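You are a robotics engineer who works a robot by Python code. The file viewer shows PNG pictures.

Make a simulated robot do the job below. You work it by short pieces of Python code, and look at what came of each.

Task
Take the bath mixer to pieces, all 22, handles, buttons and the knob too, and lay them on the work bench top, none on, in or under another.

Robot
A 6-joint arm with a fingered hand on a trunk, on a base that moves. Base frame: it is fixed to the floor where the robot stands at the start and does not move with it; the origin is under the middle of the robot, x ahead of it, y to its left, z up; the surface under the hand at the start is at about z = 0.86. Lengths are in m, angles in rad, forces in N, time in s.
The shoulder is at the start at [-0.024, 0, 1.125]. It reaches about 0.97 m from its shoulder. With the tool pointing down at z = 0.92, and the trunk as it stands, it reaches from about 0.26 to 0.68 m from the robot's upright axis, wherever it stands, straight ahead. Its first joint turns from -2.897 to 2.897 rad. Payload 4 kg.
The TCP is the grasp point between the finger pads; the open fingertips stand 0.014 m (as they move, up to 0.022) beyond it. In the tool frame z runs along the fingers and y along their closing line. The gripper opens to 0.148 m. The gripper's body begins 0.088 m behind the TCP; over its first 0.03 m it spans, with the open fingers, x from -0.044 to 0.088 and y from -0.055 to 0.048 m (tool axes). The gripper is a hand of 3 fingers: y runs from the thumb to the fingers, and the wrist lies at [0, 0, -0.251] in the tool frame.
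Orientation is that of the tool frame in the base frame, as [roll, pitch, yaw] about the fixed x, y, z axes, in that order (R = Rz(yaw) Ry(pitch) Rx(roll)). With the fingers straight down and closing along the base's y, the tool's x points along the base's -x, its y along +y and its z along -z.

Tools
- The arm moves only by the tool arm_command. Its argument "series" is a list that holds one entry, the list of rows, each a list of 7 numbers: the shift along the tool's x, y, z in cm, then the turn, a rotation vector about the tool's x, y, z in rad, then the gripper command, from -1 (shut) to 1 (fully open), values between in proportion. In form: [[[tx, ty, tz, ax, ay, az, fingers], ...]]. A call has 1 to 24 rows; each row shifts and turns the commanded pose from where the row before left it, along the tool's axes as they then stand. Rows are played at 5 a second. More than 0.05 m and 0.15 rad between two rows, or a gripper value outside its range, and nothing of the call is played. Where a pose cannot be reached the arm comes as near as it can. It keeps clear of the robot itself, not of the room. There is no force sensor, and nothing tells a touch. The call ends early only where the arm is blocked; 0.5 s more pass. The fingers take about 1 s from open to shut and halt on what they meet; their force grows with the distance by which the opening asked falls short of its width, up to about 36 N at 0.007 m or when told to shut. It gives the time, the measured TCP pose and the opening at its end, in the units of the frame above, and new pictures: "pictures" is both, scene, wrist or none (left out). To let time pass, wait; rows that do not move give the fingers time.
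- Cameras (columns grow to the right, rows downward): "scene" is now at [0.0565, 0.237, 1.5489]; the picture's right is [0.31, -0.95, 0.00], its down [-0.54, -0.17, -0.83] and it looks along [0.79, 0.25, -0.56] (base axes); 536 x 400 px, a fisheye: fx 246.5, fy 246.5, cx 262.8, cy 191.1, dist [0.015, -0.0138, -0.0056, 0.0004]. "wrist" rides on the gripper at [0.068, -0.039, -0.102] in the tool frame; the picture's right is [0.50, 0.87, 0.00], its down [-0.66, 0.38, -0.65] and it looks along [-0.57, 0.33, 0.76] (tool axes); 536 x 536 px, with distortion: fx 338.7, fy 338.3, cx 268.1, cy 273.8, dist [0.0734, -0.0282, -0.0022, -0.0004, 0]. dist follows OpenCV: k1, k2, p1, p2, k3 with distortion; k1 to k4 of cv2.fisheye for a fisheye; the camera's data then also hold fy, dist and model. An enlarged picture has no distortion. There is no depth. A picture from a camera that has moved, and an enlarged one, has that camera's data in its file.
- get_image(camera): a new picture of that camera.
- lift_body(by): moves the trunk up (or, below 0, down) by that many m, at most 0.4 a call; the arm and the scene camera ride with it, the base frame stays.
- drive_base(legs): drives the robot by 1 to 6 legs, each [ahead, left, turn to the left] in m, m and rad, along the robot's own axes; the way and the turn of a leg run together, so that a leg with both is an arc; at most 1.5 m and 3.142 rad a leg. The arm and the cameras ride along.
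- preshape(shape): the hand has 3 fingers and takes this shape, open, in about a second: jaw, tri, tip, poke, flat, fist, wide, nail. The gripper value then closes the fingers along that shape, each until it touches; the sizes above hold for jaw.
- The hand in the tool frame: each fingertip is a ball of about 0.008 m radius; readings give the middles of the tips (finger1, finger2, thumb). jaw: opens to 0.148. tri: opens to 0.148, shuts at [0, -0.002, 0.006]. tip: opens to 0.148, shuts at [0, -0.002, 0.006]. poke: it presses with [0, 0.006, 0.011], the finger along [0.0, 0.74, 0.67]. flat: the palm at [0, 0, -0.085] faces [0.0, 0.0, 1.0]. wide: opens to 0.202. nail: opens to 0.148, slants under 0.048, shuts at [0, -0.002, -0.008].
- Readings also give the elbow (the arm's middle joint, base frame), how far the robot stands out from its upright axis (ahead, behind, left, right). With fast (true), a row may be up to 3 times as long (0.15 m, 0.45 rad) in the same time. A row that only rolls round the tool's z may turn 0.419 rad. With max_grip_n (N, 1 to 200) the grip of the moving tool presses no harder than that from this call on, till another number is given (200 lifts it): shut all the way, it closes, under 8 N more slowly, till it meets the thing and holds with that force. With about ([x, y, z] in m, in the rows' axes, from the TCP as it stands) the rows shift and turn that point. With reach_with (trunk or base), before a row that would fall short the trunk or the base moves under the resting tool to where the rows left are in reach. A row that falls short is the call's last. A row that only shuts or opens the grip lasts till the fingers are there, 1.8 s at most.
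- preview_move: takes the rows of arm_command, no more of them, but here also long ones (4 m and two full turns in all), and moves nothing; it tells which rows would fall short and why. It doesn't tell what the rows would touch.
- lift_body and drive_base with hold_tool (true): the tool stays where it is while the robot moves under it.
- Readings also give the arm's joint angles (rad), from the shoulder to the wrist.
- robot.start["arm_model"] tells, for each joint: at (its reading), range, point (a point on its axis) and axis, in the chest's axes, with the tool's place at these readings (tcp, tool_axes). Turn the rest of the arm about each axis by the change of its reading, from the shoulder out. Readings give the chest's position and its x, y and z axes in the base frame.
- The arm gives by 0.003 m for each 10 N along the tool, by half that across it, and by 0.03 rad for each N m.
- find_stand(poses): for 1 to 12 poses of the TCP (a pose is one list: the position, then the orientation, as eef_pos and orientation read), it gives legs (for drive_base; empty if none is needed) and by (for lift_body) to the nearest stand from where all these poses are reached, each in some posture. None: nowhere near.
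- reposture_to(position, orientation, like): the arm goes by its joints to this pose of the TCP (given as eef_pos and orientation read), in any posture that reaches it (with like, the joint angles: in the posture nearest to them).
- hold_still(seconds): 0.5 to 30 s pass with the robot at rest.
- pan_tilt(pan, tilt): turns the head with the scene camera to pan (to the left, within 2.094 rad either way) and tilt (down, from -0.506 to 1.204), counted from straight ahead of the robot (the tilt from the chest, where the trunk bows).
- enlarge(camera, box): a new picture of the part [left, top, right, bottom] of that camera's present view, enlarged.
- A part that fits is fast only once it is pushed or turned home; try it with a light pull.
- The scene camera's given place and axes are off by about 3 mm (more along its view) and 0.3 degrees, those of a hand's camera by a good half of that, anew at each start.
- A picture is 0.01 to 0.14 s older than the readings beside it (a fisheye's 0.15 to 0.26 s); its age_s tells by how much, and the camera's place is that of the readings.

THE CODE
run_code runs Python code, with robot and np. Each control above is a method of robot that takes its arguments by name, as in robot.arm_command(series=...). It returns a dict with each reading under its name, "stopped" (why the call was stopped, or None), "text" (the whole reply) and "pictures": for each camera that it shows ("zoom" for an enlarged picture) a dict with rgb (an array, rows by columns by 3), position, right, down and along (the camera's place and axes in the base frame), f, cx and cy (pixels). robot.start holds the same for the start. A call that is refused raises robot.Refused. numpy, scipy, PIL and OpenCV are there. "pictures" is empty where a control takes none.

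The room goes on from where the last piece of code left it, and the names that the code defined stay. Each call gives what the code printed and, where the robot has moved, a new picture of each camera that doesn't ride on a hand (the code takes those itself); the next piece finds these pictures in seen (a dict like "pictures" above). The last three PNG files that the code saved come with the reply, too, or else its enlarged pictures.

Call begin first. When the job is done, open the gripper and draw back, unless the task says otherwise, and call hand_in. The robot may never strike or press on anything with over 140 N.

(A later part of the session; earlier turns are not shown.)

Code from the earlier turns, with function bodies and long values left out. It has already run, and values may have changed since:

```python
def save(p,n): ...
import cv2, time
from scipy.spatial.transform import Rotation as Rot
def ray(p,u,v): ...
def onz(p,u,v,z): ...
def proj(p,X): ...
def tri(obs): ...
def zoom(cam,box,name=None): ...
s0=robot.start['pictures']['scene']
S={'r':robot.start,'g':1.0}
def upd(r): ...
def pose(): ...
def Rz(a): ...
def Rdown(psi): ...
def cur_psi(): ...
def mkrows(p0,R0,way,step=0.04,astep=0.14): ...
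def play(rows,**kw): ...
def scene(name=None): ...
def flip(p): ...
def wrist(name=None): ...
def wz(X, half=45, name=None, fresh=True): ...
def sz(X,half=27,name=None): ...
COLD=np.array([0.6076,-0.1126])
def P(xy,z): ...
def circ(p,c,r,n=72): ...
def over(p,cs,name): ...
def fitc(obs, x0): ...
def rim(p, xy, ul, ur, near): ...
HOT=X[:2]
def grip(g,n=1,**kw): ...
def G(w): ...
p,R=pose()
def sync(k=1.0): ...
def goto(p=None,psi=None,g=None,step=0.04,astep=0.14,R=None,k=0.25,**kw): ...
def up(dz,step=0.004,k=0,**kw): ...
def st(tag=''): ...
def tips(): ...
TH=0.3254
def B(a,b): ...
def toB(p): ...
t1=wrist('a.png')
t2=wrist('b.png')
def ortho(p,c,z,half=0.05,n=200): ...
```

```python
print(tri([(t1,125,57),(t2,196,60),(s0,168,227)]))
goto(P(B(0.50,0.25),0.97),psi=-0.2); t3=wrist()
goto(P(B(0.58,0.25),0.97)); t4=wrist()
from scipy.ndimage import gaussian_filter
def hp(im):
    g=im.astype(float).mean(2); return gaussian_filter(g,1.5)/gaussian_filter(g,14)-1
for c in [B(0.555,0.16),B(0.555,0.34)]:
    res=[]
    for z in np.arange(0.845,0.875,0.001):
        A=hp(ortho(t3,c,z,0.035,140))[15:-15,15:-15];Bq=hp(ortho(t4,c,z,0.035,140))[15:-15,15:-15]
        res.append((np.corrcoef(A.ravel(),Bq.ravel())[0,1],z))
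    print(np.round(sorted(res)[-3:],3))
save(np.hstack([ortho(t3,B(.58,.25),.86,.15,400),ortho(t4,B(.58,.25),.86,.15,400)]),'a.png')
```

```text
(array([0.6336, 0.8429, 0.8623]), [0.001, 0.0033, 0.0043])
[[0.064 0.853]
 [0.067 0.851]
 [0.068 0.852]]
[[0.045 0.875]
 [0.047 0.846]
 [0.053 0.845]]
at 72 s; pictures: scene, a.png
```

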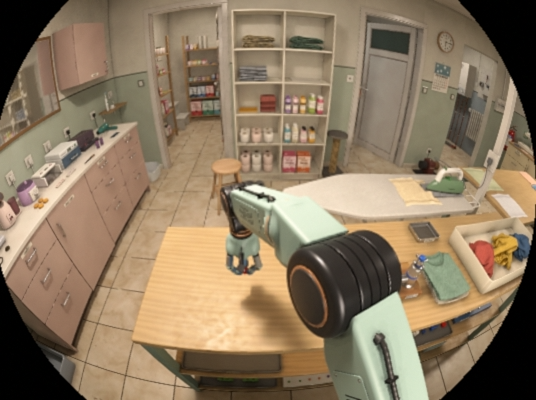

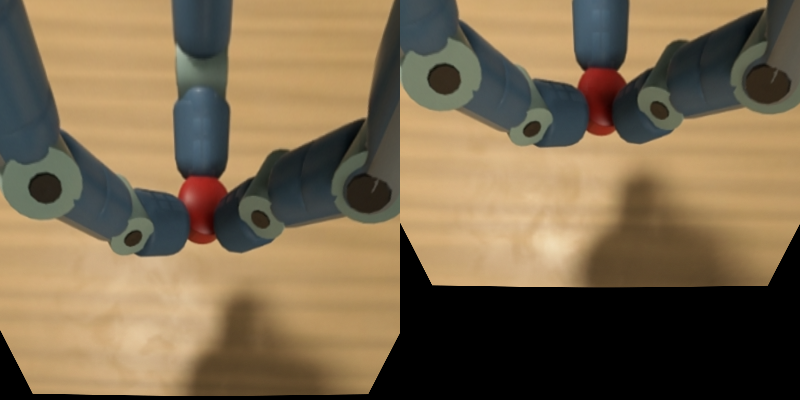

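```python
def prof(p,a0,a1,b0,b1,z):
    A,Bb=np.meshgrid(np.arange(a0,a1,0.0005),np.arange(b0,b1,0.001),indexing='ij')
    xy=B(A.ravel(),Bb.ravel()); uv=proj(p,np.stack([xy[0],xy[1],np.full(A.size,z)],1)).reshape(*A.shape,2).astype(np.float32)
    g=cv2.remap(p['rgb'],uv[...,0],uv[...,1],cv2.INTER_LINEAR).astype(float).mean((1,2))
    return (gaussian_filter(g,1.5)/gaussian_filter(g,16)-1)[10:-10]
for box in [(0.55,0.68,0.19,0.21),(0.74,0.85,0.19,0.21),(0.74,0.85,0.29,0.31)]:
    if box[0]<0.6: box=(0.52,0.62,0.27,0.30) ; continue
for box in [(0.52,0.535,0.30,0.34),(0.76,0.86,0.19,0.21),(0.76,0.86,0.29,0.31)]:
    res=[(np.corrcoef(prof(t3,*box,z),prof(t4,*box,z))[0,1],z) for z in np.arange(0.845,0.875,0.0005)]
    print(np.round(sorted(res)[-3:],4))
goto(P(B(0.47,0.25),1.03)); t5=wrist()
for box in [(0.43,0.535,0.30,0.34),(0.43,0.535,0.14,0.18)]:
    res=[(np.corrcoef(prof(t3,*box,z),prof(t5,*box,z))[0,1],z) for z in np.arange(0.845,0.875,0.0005)]
    print(np.round(sorted(res)[-3:],4))
goto(P(B(0.50,0.25),1.07)); t6=wrist()
goto(P(B(0.42,0.25),1.07)); t7=wrist()
for box in [(0.44,0.52,0.30,0.36),(0.44,0.52,0.12,0.18)]:
    res=[(np.corrcoef(prof(t6,*box,z),prof(t7,*box,z))[0,1],z) for z in np.arange(0.845,0.875,0.0005)]
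    print(np.round(sorted(res)[-3:],4))
```

```text
[[0.5934 0.853 ]
 [0.7069 0.8525]
 [0.7382 0.852 ]]
[[0.9913 0.8545]
 [0.9931 0.8535]
 [0.9939 0.854 ]]
[[0.9923 0.853 ]
 [0.9943 0.852 ]
 [0.995  0.8525]]
[[0.2052 0.846 ]
 [0.2062 0.8455]
 [0.2071 0.845 ]]
[[0.595  0.874 ]
 [0.6001 0.8745]
 [0.6058 0.875 ]]
[[0.9926 0.8595]
 [0.9937 0.8585]
 [0.9938 0.859 ]]
[[0.9883 0.8605]
 [0.9894 0.8615]
 [0.9896 0.861 ]]
at 75 s; pictures: scene
```

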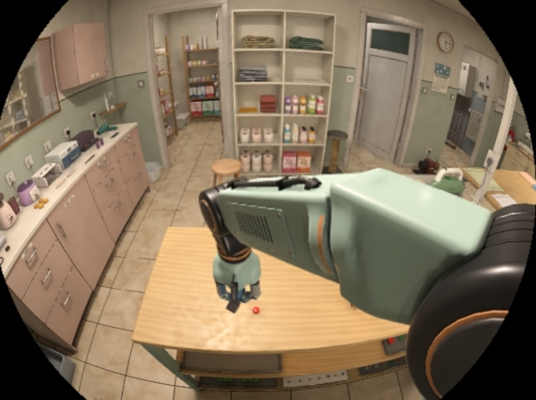

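```python
st(); tips()
ims=[cv2.resize(t['rgb'][235:355,210:330],(300,300),interpolation=cv2.INTER_CUBIC) for t in (t1,t3,t4,t5,t6,t7)]
save(np.vstack([np.hstack(ims[:3]),np.hstack(ims[3:])]),'a.png')
s=seen['scene']; X=onz(s,256,310,0.865); print(X,toB(X))
sz(X,27,'b.png'); wrist('c.png')
```

```text
t 75.0 p [0.3168 0.3714 1.0728] err [-0.9  0.2  2.1] psi -0.200 tilt [ 0.007 -0.001] w 0.0001 q7 -0.443
tips [[0.0042, 0.0035, 0.0057], [-0.0061, 0.0029, 0.0055], [-0.0003, -0.006, 0.0062]]
[0.3979 0.3685 0.865 ] [0.4948 0.2219]
at 75 s; pictures: a.png, b.png, c.png
```

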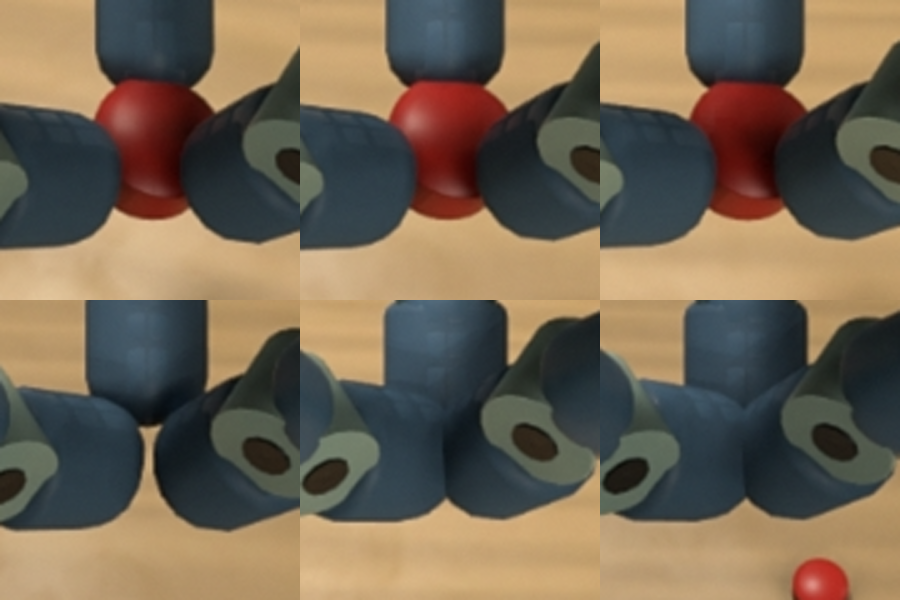

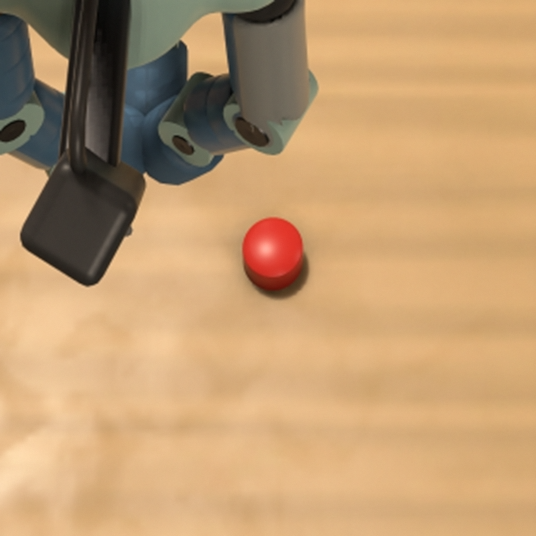

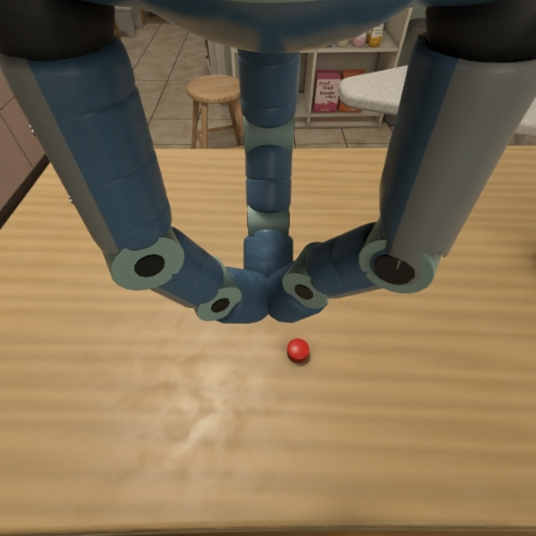

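```python
RB=X[:2]
goto(P(RB,0.92),psi=-0.2,g=G(0.06),max_grip_n=6); grip(G(0.06)); st()
a1=wz(P(RB,0.865),45,'a.png')
goto(psi=-1.77); st(); a2=wz(P(RB,0.865),45,'b.png')
goto(psi=-3.34); st(); a3=wz(P(RB,0.865),45,'c.png')
def redmask(p):
    im=p['rgb'].astype(float); return (im[...,0]>2.2*im[...,1])&(im[...,0]>60)
for a in (a1,a2,a3):
    m=redmask(a); v,u=np.nonzero(m); print(u.min(),u.max(),v.min(),v.max(),u.mean(),v.mean())
```

```text
t 76.9 p [0.3943 0.3681 0.919 ] err [-2.7 -0.3 -0.8] psi -0.200 tilt [-0.001  0.003] w 0.0595 q7 -0.569
 t 79.7 p [0.3975 0.3701 0.9186] err [ 0.4  1.3 -0.9] psi -1.773 tilt [-0.003  0.003] w 0.0597 q7 1.004
 t 82.5 p [0.3972 0.3696 0.9185] err [ 0.   0.6 -0.8] psi -3.340 tilt [-0.002 -0.003] w 0.0597 q7 2.58
Traceback (most recent call last):
  File "code16", line 10, in <module>
    m=redmask(a); v,u=np.nonzero(m); print(u.min(),u.max(),v.min(),v.max(),u.mean(),v.mean())
                                           ~~~~~^^
ValueError: zero-size array to reduction operation minimum which has no identity
at 83 s; pictures: scene, a.png, b.png, c.png
```

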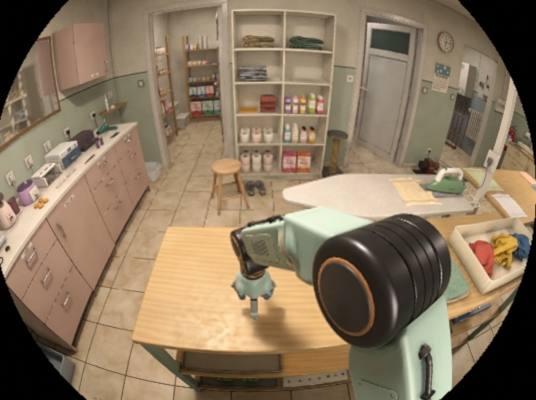

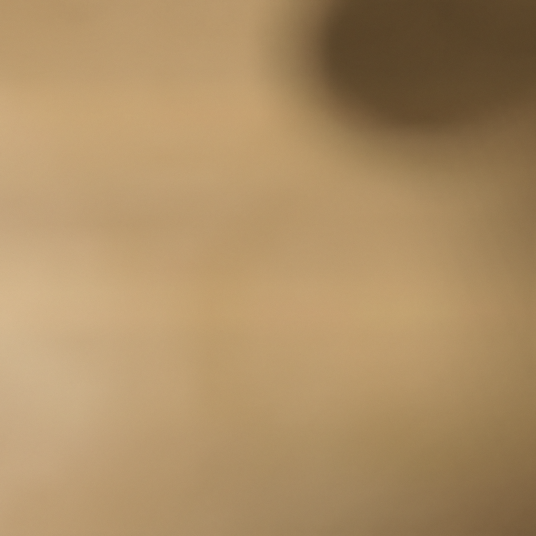

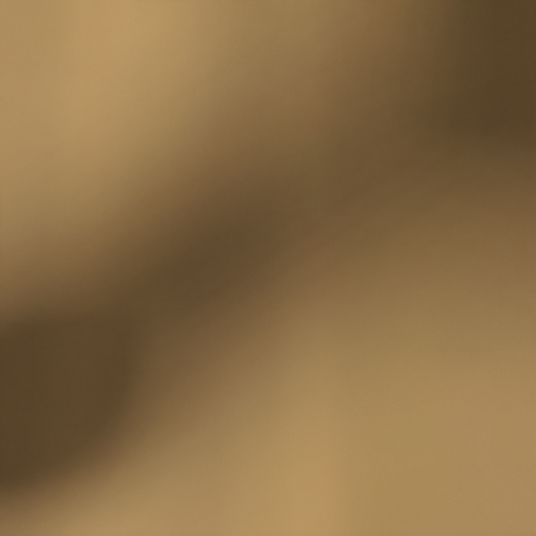

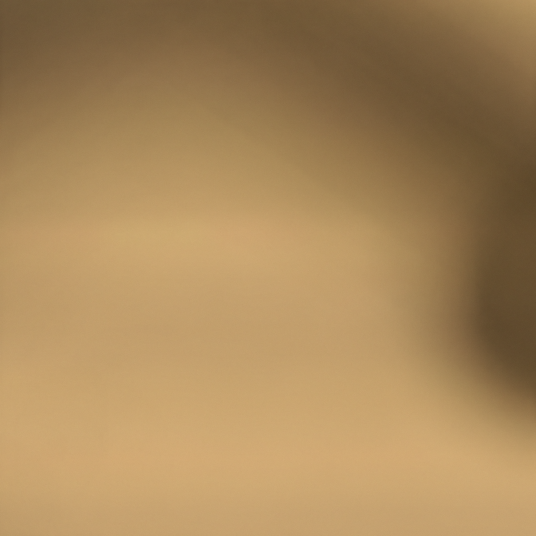

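```python
wrist('a.png')
goto(P(B(0.45,0.2),1.10),psi=-0.2,g=1); st()
wrist('b.png'); zoom('scene',[130,220,350,400],'c.png')
print(onz(t7,298,349,0.865), X)
```

```text
t 87.8 p [0.3635 0.3341 1.0978] err [ 0.8  0.6 -1.6] psi -0.200 tilt [-0.002  0.001] w 0.1473 q7 -0.585
[0.4002 0.3668 0.865 ] [0.3979 0.3685 0.865 ]
at 88 s; pictures: scene, a.png, b.png, c.png
```

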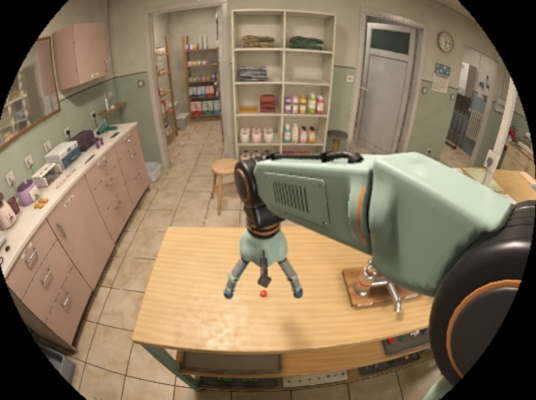

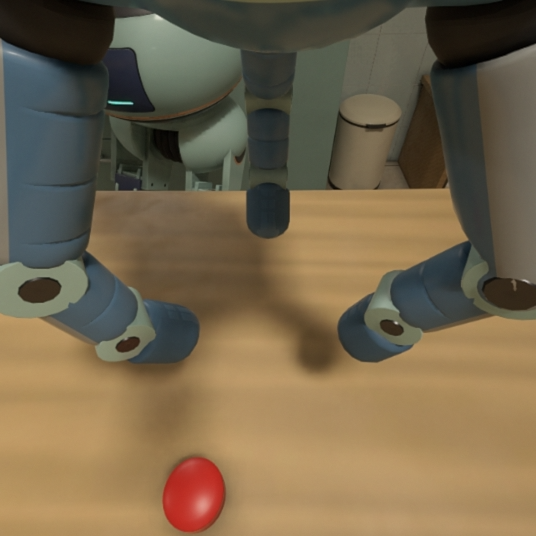

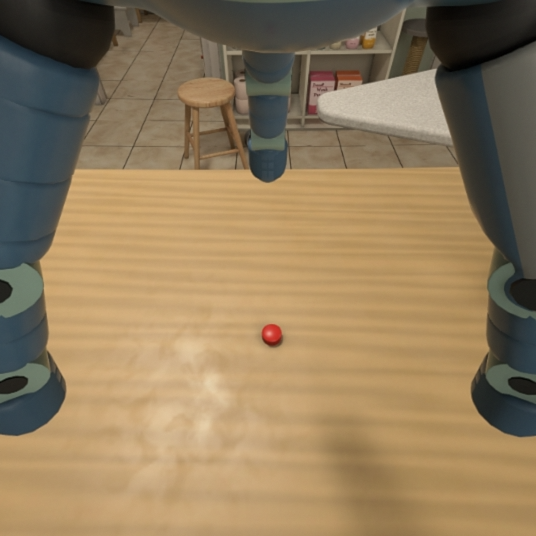

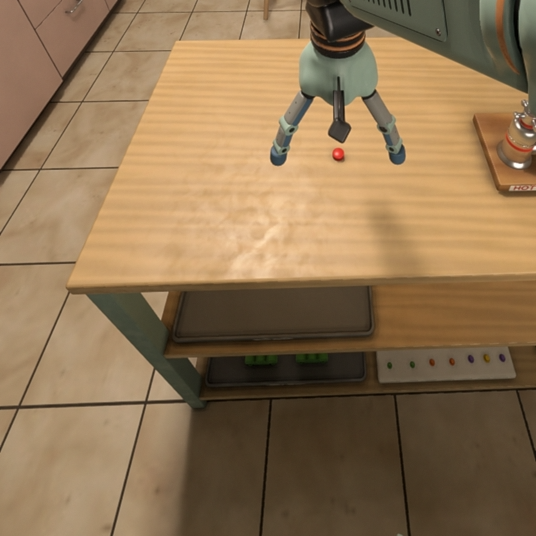

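```python
def redc(p):
    m=redmask(p); m[:170]=False; v,u=np.nonzero(m)
    return (u.mean(),v.mean(),len(u)) if len(u)>20 else None
for n,t in dict(t5=t5,t6=t6,t7=t7).items():
    c=redc(t); print(n,c, None if c is None else toB(onz(t,c[0],c[1],0.866)), t['age_s'])
for i in range(2):
    t=wrist(); c=redc(t); print(c,toB(onz(t,c[0],c[1],0.866)))
    upd(robot.hold_still(seconds=1.5))
RB=onz(t,c[0],c[1],0.866)[:2]
save(np.hstack([t5['rgb'],t6['rgb']]),'a.png'); wz(P(RB,0.866),45,'b.png')
```

```text
t5 (np.float64(307.34272300469485), np.float64(386.38810641627543), 639) [0.4949 0.2193] 0.102
t6 (np.float64(304.3832807570978), np.float64(440.9668769716088), 634) [0.4946 0.2194] 0.104
t7 (np.float64(297.97416020671835), np.float64(350.34625322997414), 387) [0.4946 0.2198] 0.105
(np.float64(271.5457627118644), np.float64(334.3593220338983), 295) [0.5568 0.1971]
(np.float64(271.63299663299665), np.float64(334.2020202020202), 297) [0.5572 0.1969]
at 91 s; pictures: scene, a.png, b.png
```

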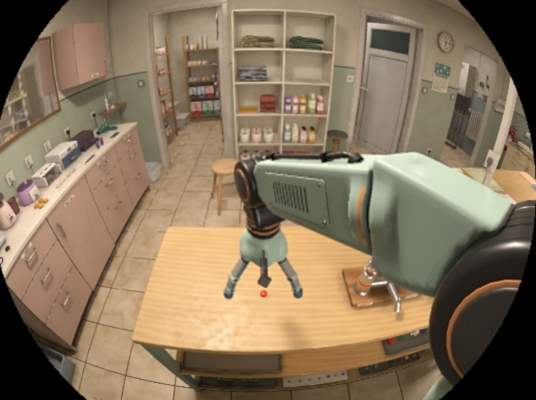

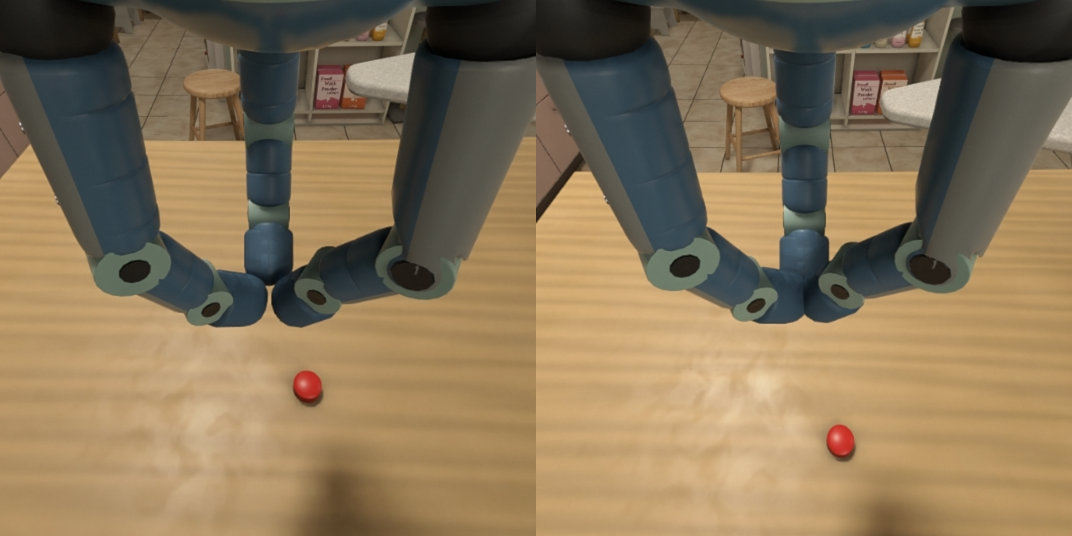

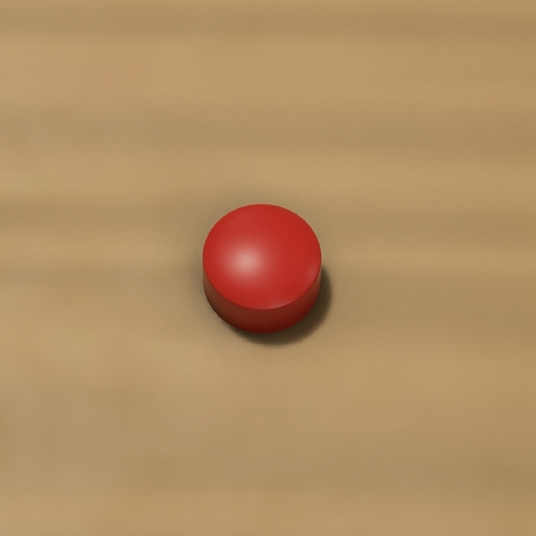

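```python
goto(P(RB,1.05),g=G(0.06)); obs=[]
for z in [1.02,0.98,0.95,0.93,0.915]:
    goto(P(RB,z),step=0.015); t=wrist(); c=redc(t); st(); print(c,toB(onz(t,c[0],c[1],0.866)))
a1=wz(P(RB,0.865),45,'a.png')
goto(psi=-1.77); st(); a2=wz(P(RB,0.865),45,'b.png')
goto(psi=-3.34); st(); a3=wz(P(RB,0.865),45,'c.png')
for a in (a1,a2,a3):
    m=redmask(a); v,u=np.nonzero(m)
    if len(u): print(u.min(),u.max(),v.min(),v.max(),u.mean(),v.mean())
```

```text
t 92.9 p [0.466  0.3656 1.0201] err [0.7 0.7 0.1] psi -0.196 tilt [-0.001 -0.   ] w 0.0598 q7 -0.677
(np.float64(271.77525252525254), np.float64(414.5921717171717), 792) [0.5574 0.1948]
 t 93.9 p [0.4651 0.3652 0.9793] err [ 0.1  0.4 -0.5] psi -0.196 tilt [-0.001 -0.   ] w 0.0604 q7 -0.675
(np.float64(271.66369930761624), np.float64(394.2601384767557), 1011) [0.5567 0.1952]
 t 94.7 p [0.4671 0.3635 0.9489] err [ 1.6 -0.9 -0.8] psi -0.196 tilt [-0.001 -0.001] w 0.0604 q7 -0.677
(np.float64(268.40945512820514), np.float64(374.65625), 1248) [0.5569 0.1951]
 t 95.4 p [0.4661 0.3639 0.9315] err [ 0.8 -0.6  1.1] psi -0.196 tilt [-0.001 -0.   ] w 0.0604 q7 -0.674
(np.float64(269.61260623229464), np.float64(358.9242209631728), 1412) [0.5558 0.1952]
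 t 96.2 p [0.4651 0.3641 0.9133] err [ 0.1 -0.4 -1.3] psi -0.196 tilt [-0.001 -0.   ] w 0.0604 q7 -0.672
(np.float64(270.2199144777031), np.float64(342.4660965180208), 1637) [0.5554 0.1946]
 t 99.0 p [0.4657 0.3655 0.9134] err [ 0.5  0.7 -0.9] psi -1.774 tilt [0.005 0.002] w 0.0604 q7 0.911
 t 101.9 p [0.4658 0.3654 0.9134] err [ 0.4  0.5 -0.7] psi -3.344 tilt [-0.001 -0.003] w 0.0604 q7 2.48
151 420 135 428 290.9126308229017 279.69214720569124
147 413 104 391 276.7249240394815 243.2560004314917
126 393 95 382 263.4264961710217 236.47054287200274
at 102 s; pictures: scene, a.png, b.png, c.png
```

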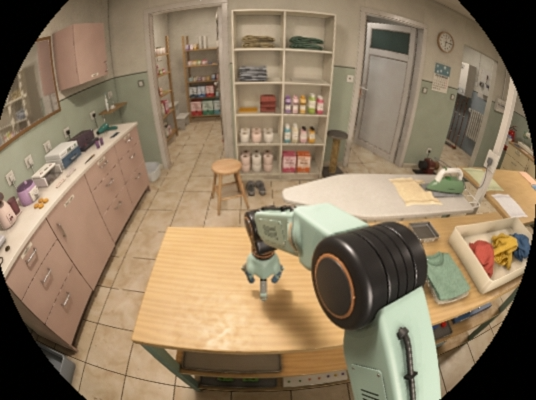

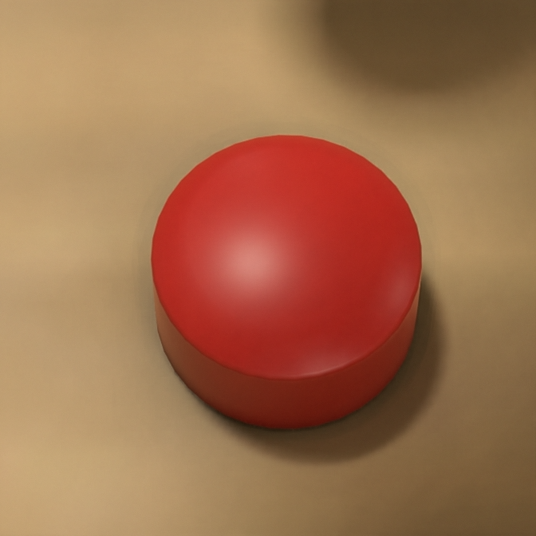

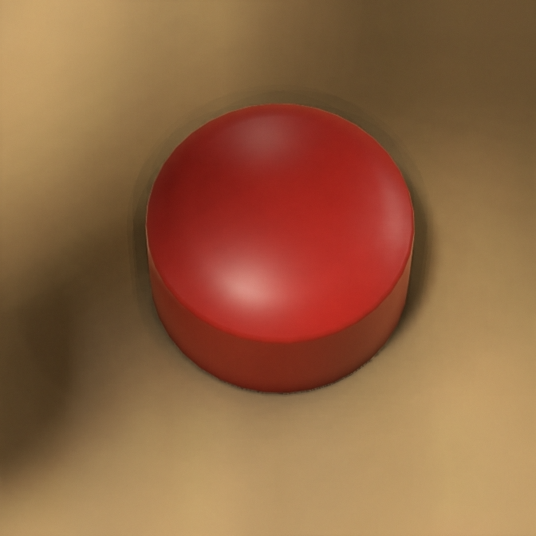

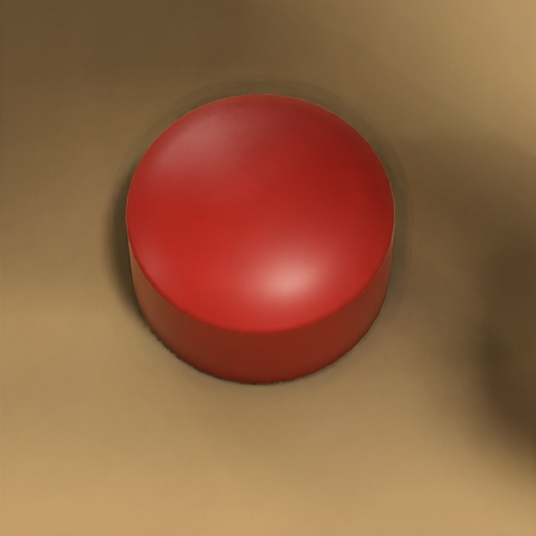

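```python
X,e=tri([(a1,286.5,256),(a2,280,222),(a3,260,212)]); print(X,e); RB=X[:2]
print(rim(a1,RB,(151,257),(421,257),(287,378)),rim(a1,RB,(158,310),(414,310),(285,429)))
print(rim(a2,RB,(146,223),(414,223),(280,342)),rim(a2,RB,(153,275),(407,275),(280,393)))
print(rim(a3,RB,(126,213),(394,213),(260,332)),rim(a3,RB,(132,265),(387,265),(258,384)))
```

```text
[0.4639 0.3632 0.8708] [0.0008, 0.0005, 0.0007]
{'d': np.float64(0.0214), 'z': np.float64(0.8711), 'off': np.float64(0.0007)} {'d': np.float64(0.0211), 'z': np.float64(0.8615), 'off': np.float64(0.0007)}
{'d': np.float64(0.0215), 'z': np.float64(0.8712), 'off': np.float64(-0.0006)} {'d': np.float64(0.0212), 'z': np.float64(0.8618), 'off': np.float64(-0.0005)}
{'d': np.float64(0.0212), 'z': np.float64(0.8721), 'off': np.float64(0.0007)} {'d': np.float64(0.021), 'z': np.float64(0.8628), 'off': np.float64(0.0005)}
at 102 s; pictures: none, as the robot has not moved
```

```python
ZT=0.8615
goto(P(RB,0.90),psi=-0.2,g=G(0.04)); goto(P(RB,0.884),step=0.008); st()
def camfix(p):
    return p
CAMT=np.array([0.068,-0.039,-0.102])
wrist(); u,v=proj(S['wraw'],P(RB,0.868))[0]; box=[u-50,v-50,u+50,v+50]
for z in [0.882,0.880,0.878,0.877,0.876,0.875,0.874,0.873,0.872]:
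    goto(P(RB,z),step=0.002,k=0); play([[0,0,0,0,0,0,S['g']]])
    a=flip(zoom('wrist',box)); m=redmask(a); vv,uu=np.nonzero(m)
    print(z,'meas',pose()[0][2],'px',round(uu.mean(),1),round(vv.mean(),1),vv.min(),vv.max(),'tipz',[t[2] for t in S['r']['fingertips']],S['r']['gripper_width'])
save(a,'a.png')
goto(P(RB,0.88),step=0.004,k=0)
```

```text
t 108.0 p [0.4631 0.3636 0.8841] err [-0.6  0.3  0.1] psi -0.199 tilt [0.002 0.002] w 0.0407 q7 -0.665
0.882 meas 0.8828 px 263.6 252.7 108 403 tipz [0.0044, 0.0056, 0.0063] 0.0407
0.88 meas 0.8795 px 264.1 232.1 84 384 tipz [0.0044, 0.0056, 0.0063] 0.0407
0.878 meas 0.8768 px 264.8 223.2 75 378 tipz [0.0044, 0.0056, 0.0063] 0.0407
0.877 meas 0.8769 px 264.8 223.9 75 378 tipz [0.0044, 0.0056, 0.0063] 0.0407
0.876 meas 0.8753 px 265.3 210.1 61 365 tipz [0.0044, 0.0056, 0.0063] 0.0407
0.875 meas 0.8756 px 265.7 207.0 58 362 tipz [0.0044, 0.0056, 0.0063] 0.0407
0.874 meas 0.8755 px 264.5 208.0 58 364 tipz [0.0044, 0.0061, 0.0063] 0.0406
0.873 meas 0.8752 px 264.6 209.2 59 365 tipz [0.0044, 0.0061, 0.0063] 0.0411
0.872 meas 0.8751 px 266.3 200.1 49 356 tipz [0.0056, 0.0061, 0.0062] 0.0415
at 117 s; pictures: scene, a.png
```

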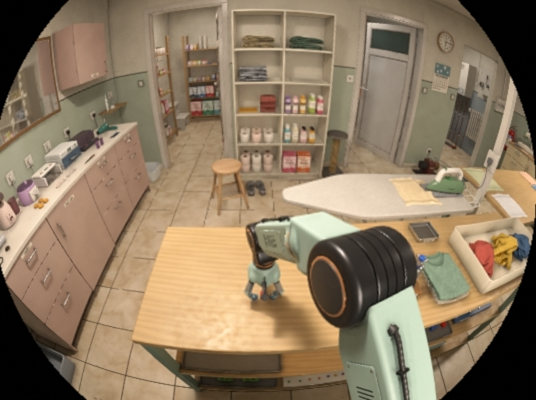

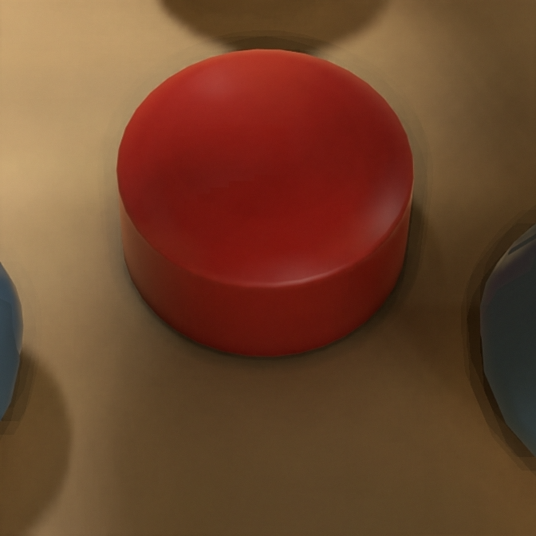

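```python
ZC=0.8755
goto(P(RB,0.876),step=0.002,k=0)
grip(-1,1,max_grip_n=4); grip(-1,2); st(); tips()
def inhand(name=None,half=60):
    p,R=pose(); return wz(p+R@np.array([0,0,0.008]),half,name)
i0=inhand()
up(0.008); i1=inhand(); st()
goto(P(B(0.49,0.30),0.884),step=0.02); goto(P(B(0.43,0.42),0.884),step=0.02); i2=inhand(); st()
upd(robot.hold_still(seconds=5)); i3=inhand(); st()
def mont(ps,name,cols=2,size=400):
    ims=[cv2.resize(p['rgb'],(size,size),interpolation=cv2.INTER_AREA) for p in ps]
    while len(ims)%cols: ims.append(np.zeros_like(ims[0]))
    save(np.vstack([np.hstack(ims[i:i+cols]) for i in range(0,len(ims),cols)]),name)
mont([i0,i1,i2,i3],'a.png')
```

```text
t 119.6 p [0.4647 0.3619 0.877 ] err [ 0.8 -1.3  1. ] psi -0.199 tilt [0.002 0.001] w 0.0174 q7 -0.667
tips [[0.0148, 0.0084, 0.0054], [-0.0163, 0.0086, 0.0064], [0.0001, -0.0165, 0.0056]]
 t 120.5 p [0.4649 0.3631 0.884 ] err [ 1.  -0.1  0. ] psi -0.199 tilt [0.003 0.003] w 0.0174 q7 -0.667
 t 124.1 p [0.2744 0.5368 0.8846] err [0.9 1.  0.5] psi -0.200 tilt [-0.003 -0.002] w 0.018 q7 -0.216
 t 129.1 p [0.2747 0.5363 0.8845] err [1.2 0.5 0.3] psi -0.200 tilt [-0.005  0.   ] w 0.019 q7 -0.22
at 129 s; pictures: scene, a.png
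```

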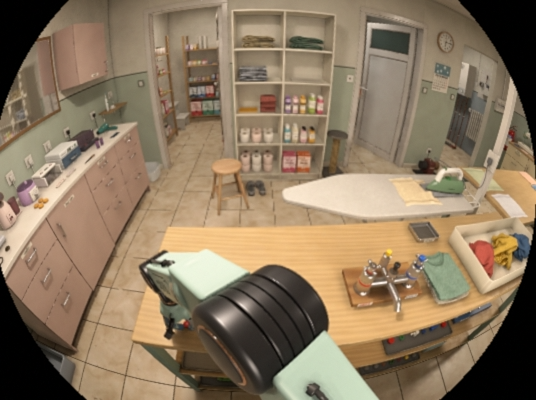

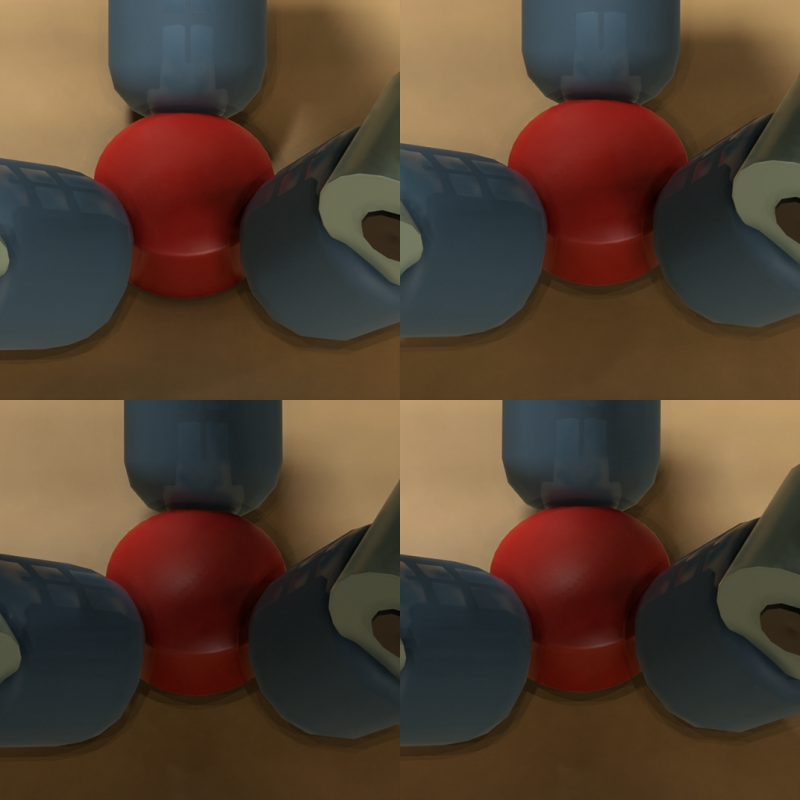

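```python
PL={}
def release(w,n=1):
    grip(G(w),n)
goto(P(B(0.43,0.42),0.876),step=0.003,k=0); release(0.034); up(0.03,step=0.01); PL['red button']=(0.43,0.42)
a=wz(P(B(0.43,0.42),0.866),80)
goto(P(B(0.43,0.42),0.96)); goto(P(B(0.5,0.05),1.08),g=G(0.08)); goto(P(HOT+[-0.02,-0.007],1.04),psi=-0.2); st()
b=wz(P(HOT,1.005),60); c=wz(P(HOT,1.012),30)
d=sz(P(HOT,1.0),27)
mont([a,b,c,d],'a.png',size=536)
```

```text
t 136.9 p [0.5291 0.0493 1.0397] err [ 1.3 -1.  -0.2] psi -0.202 tilt [ 0.    -0.005] w 0.0795 q7 -1.265
at 137 s; pictures: scene, a.png
```

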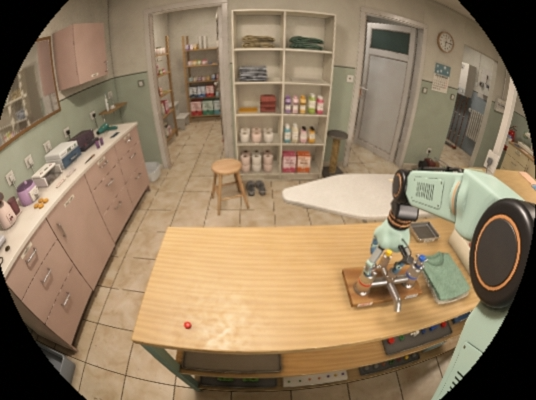

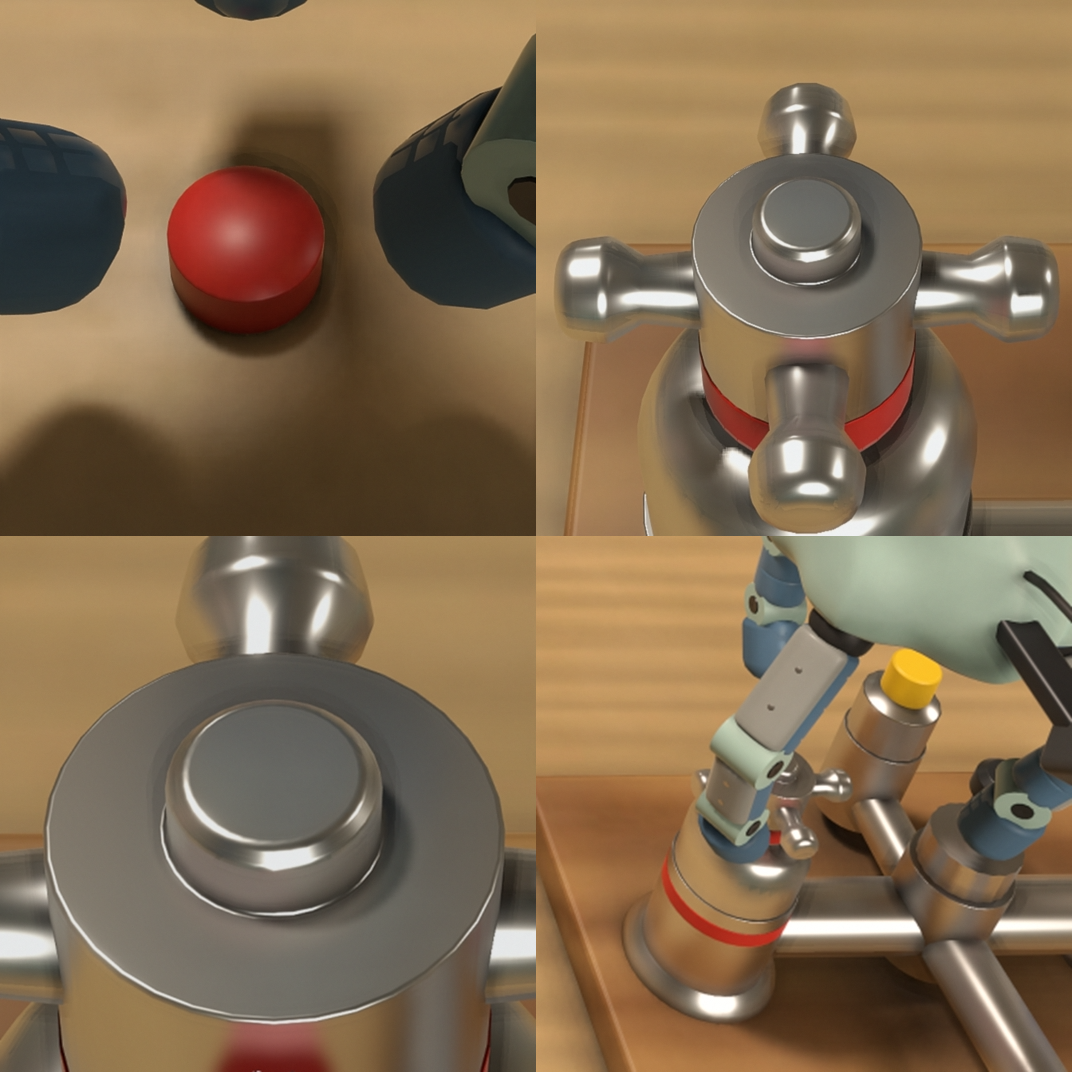

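```python
goto(P(HOT,1.04),psi=-1.005,g=G(0.072)); goto(P(HOT,1.003),step=0.01); st()
a=wz(P(HOT,0.995),110)
grip(-1,1,max_grip_n=12); grip(-1,1); st(); tips()
b=wz(P(HOT,0.995),110)
up(0.005,step=0.002); st(); tips()
c=wz(P(HOT,0.995),110)
mont([a,b,c],'a.png',size=536)
```

```text
t 139.7 p [0.5466 0.0593 1.0039] err [-0.6  1.2  0.7] psi -1.008 tilt [ 0.003 -0.003] w 0.0719 q7 -0.443
 t 141.6 p [0.5471 0.0592 1.0035] err [-0.1  1.1  0.3] psi -1.008 tilt [ 0.003 -0.003] w 0.0468 q7 -0.443
tips [[0.0258, 0.0158, 0.005], [-0.0185, 0.01, 0.0069], [0.0002, -0.0343, 0.0049]]
 t 142.4 p [0.5483 0.0585 1.0043] err [ 0.9  0.8 -3.7] psi -1.008 tilt [ 0.002 -0.004] w 0.0456 q7 -0.447
tips [[0.0276, 0.0158, 0.0052], [-0.0168, 0.0112, 0.0064], [0.0002, -0.0343, 0.0049]]
at 142 s; pictures: scene, a.png
```

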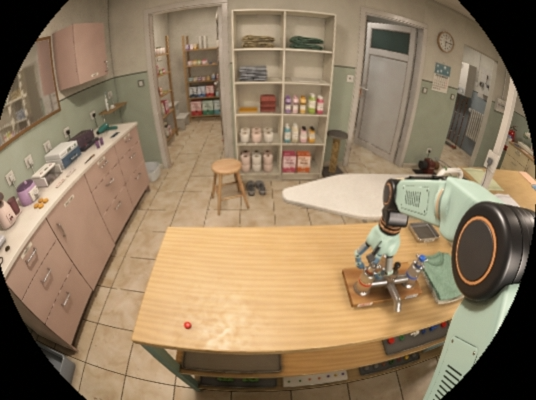

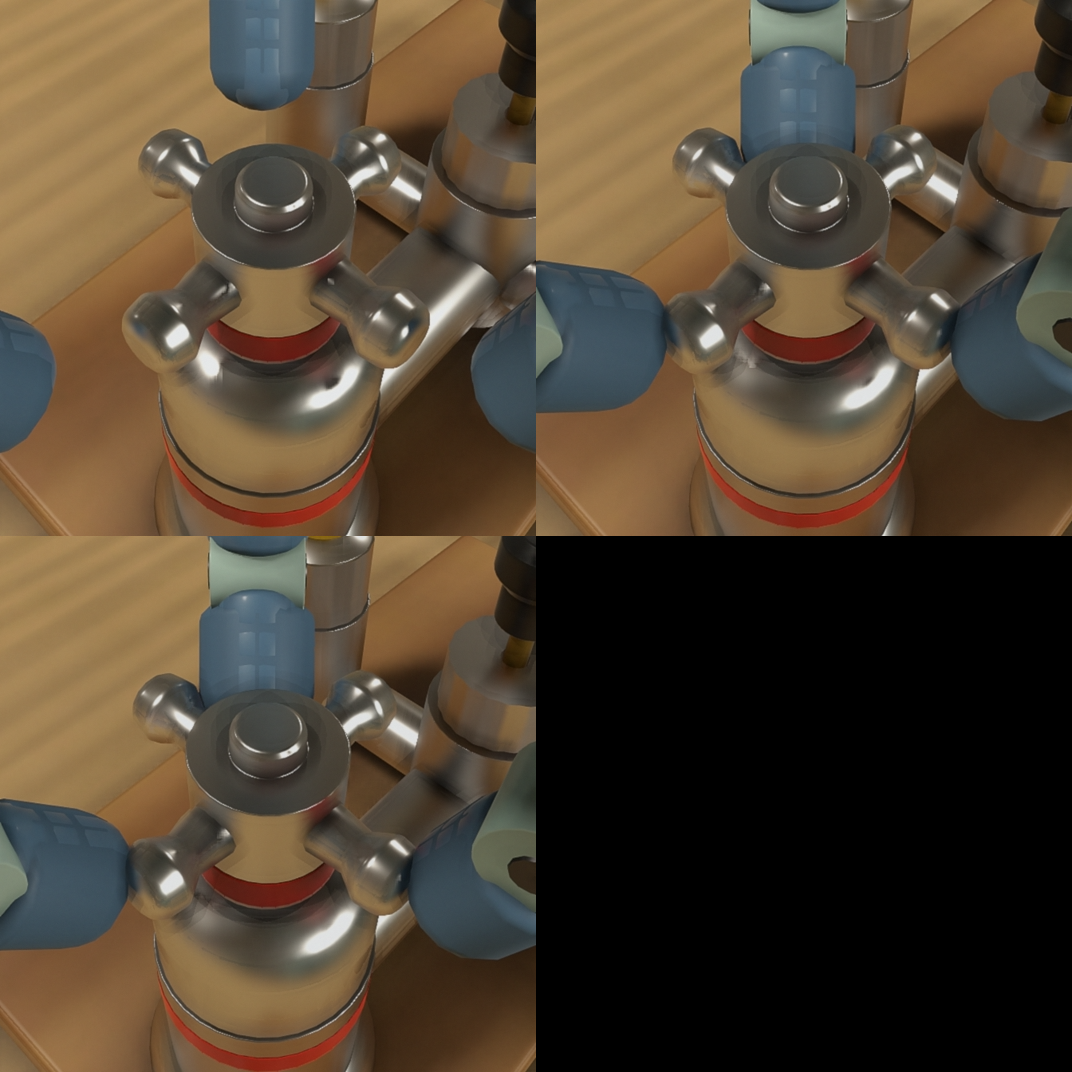

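```python
up(-0.005,step=0.003); release(0.072); up(0.04,step=0.02)
def look(xy,z,psi,back=0.03,h=0.035,half=70,g=None):
    az=psi+0.5236
    goto(P(np.array(xy)-back*np.array([np.cos(az),np.sin(az)]),z+h),psi=psi,g=g)
    return wz(P(xy,z),half)
ps=[look(HOT,0.995,psi,h=0.05) for psi in (-2.57,-4.14)]
ps+=[look(HOT,0.995,psi,h=0.05) for psi in (-3.35,0.57)]
mont(ps,'a.png',size=536); st()
```

```text
t 158.6 p [0.5339 0.0313 1.0445] err [ 0.2  0.2 -0.4] psi 0.572 tilt [0.001 0.006] w 0.072 q7 -2.084
at 159 s; pictures: scene, a.png
```

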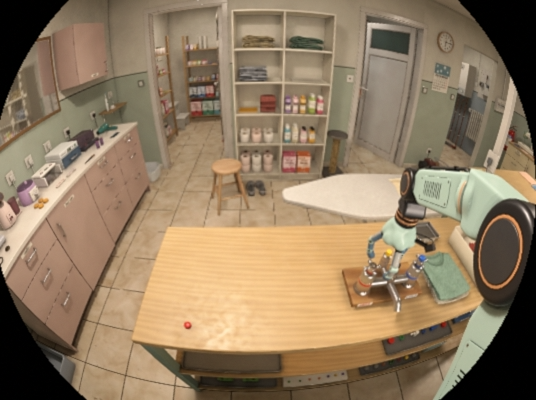

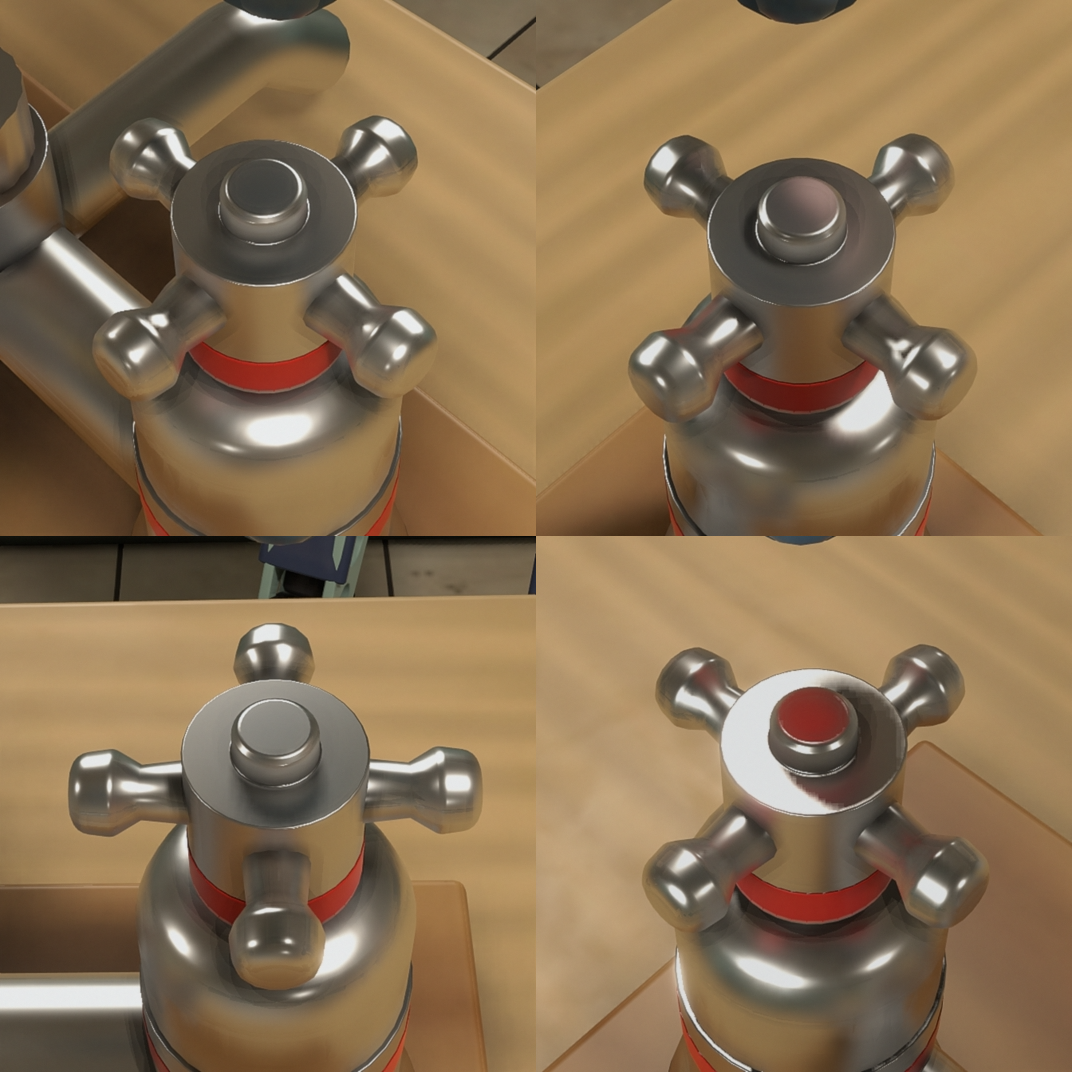

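```python
goto(P(HOT,1.04),psi=-1.005,g=G(0.072)); goto(P(HOT,1.002),step=0.01); st()
grip(-1,1,max_grip_n=25); grip(-1,1); st(); tips()
ps=[wz(P(HOT,0.995),110)]
for i in range(4):
    up(0.002 if i else 0.003,step=0.002); st()
    if i in (1,3): ps.append(wz(P(HOT,0.995),110))
tips()
mont(ps,'a.png',size=536)
```

```text
t 162.8 p [0.5475 0.0557 1.0025] err [ 0.1 -1.5  0.4] psi -1.007 tilt [-0.    -0.003] w 0.072 q7 -0.454
 t 164.8 p [0.5478 0.0554 1.0027] err [ 0.4 -1.8  0.6] psi -1.007 tilt [-0.    -0.003] w 0.0469 q7 -0.454
tips [[0.031, 0.0168, 0.0063], [-0.017, 0.0096, 0.0059], [-0.0005, -0.0333, 0.006]]
 t 165.6 p [0.5498 0.0556 1.0028] err [ 2.4 -2.1 -2.2] psi -1.006 tilt [ 0.001 -0.002] w 0.0338 q7 -0.459
large error [ 0.0031 -0.0044 -0.0055]
 t 166.2 p [0.5505 0.0533 1.0015] err [ 3.1 -4.4 -5.5] psi -1.006 tilt [ 0.001 -0.002] w 0.0338 q7 -0.457
 t 167.1 p [0.5491 0.0563 1.007 ] err [ 1.7 -1.4 -2. ] psi -1.003 tilt [-0.001 -0.003] w 0.0339 q7 -0.454
 t 167.9 p [0.5481 0.057  1.0084] err [ 0.7 -0.7 -2.6] psi -1.006 tilt [-0.001 -0.003] w 0.0339 q7 -0.452
tips [[0.0159, 0.0106, 0.0022], [-0.011, 0.0043, 0.0046], [0.0003, -0.0195, 0.0021]]
at 168 s; pictures: scene, a.png
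```

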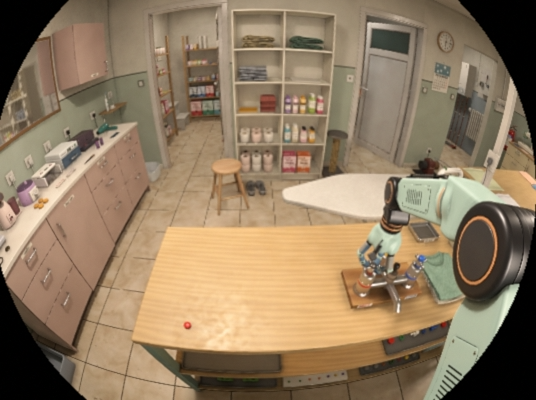

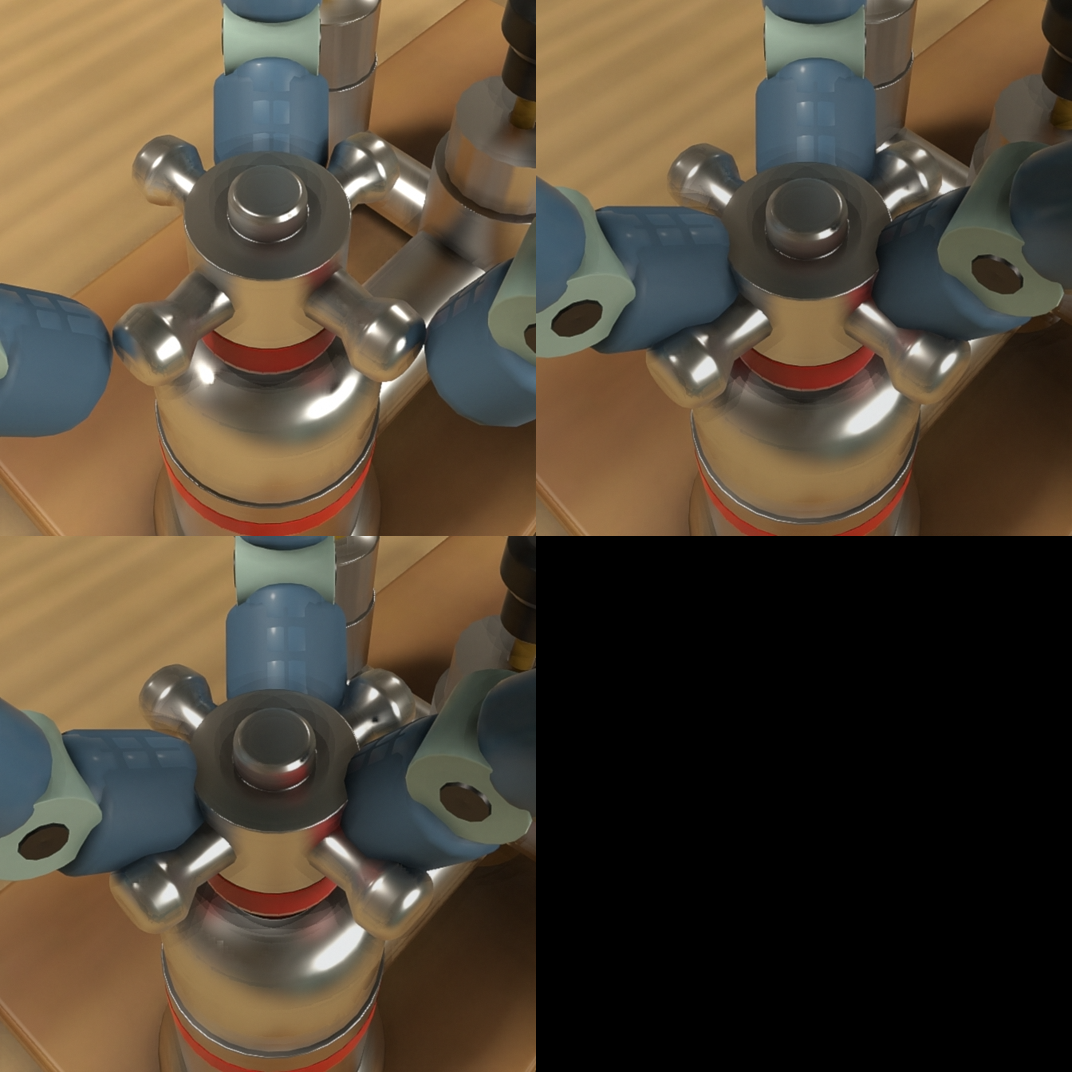

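```python
up(0.010,step=0.003,max_grip_n=15); st(); ps=[inhand(half=110)]
up(0.02,step=0.005); st(); tips(); ps+=[inhand(half=110)]
up(0.02,step=0.01,max_grip_n=10); st(); ps+=[wz(P(HOT,1.0),130), sz(P(HOT,1.01),27)]
mont(ps,'a.png',size=536)
```

```text
t 169.2 p [0.5468 0.0574 1.0203] err [-0.6 -0.3 -0.7] psi -1.006 tilt [-0.002 -0.001] w 0.0344 q7 -0.452
 t 170.5 p [0.5469 0.0585 1.0414] err [-0.5  0.8  0.4] psi -1.006 tilt [-0.002 -0.001] w 0.0349 q7 -0.45
tips [[0.0171, 0.011, 0.0024], [-0.0104, 0.0049, 0.0033], [0.0, -0.0204, 0.002]]
 t 171.6 p [0.5481 0.0577 1.0612] err [0.7 0.  0.2] psi -1.006 tilt [-0.002 -0.001] w 0.0356 q7 -0.452
at 172 s; pictures: scene, a.png
```

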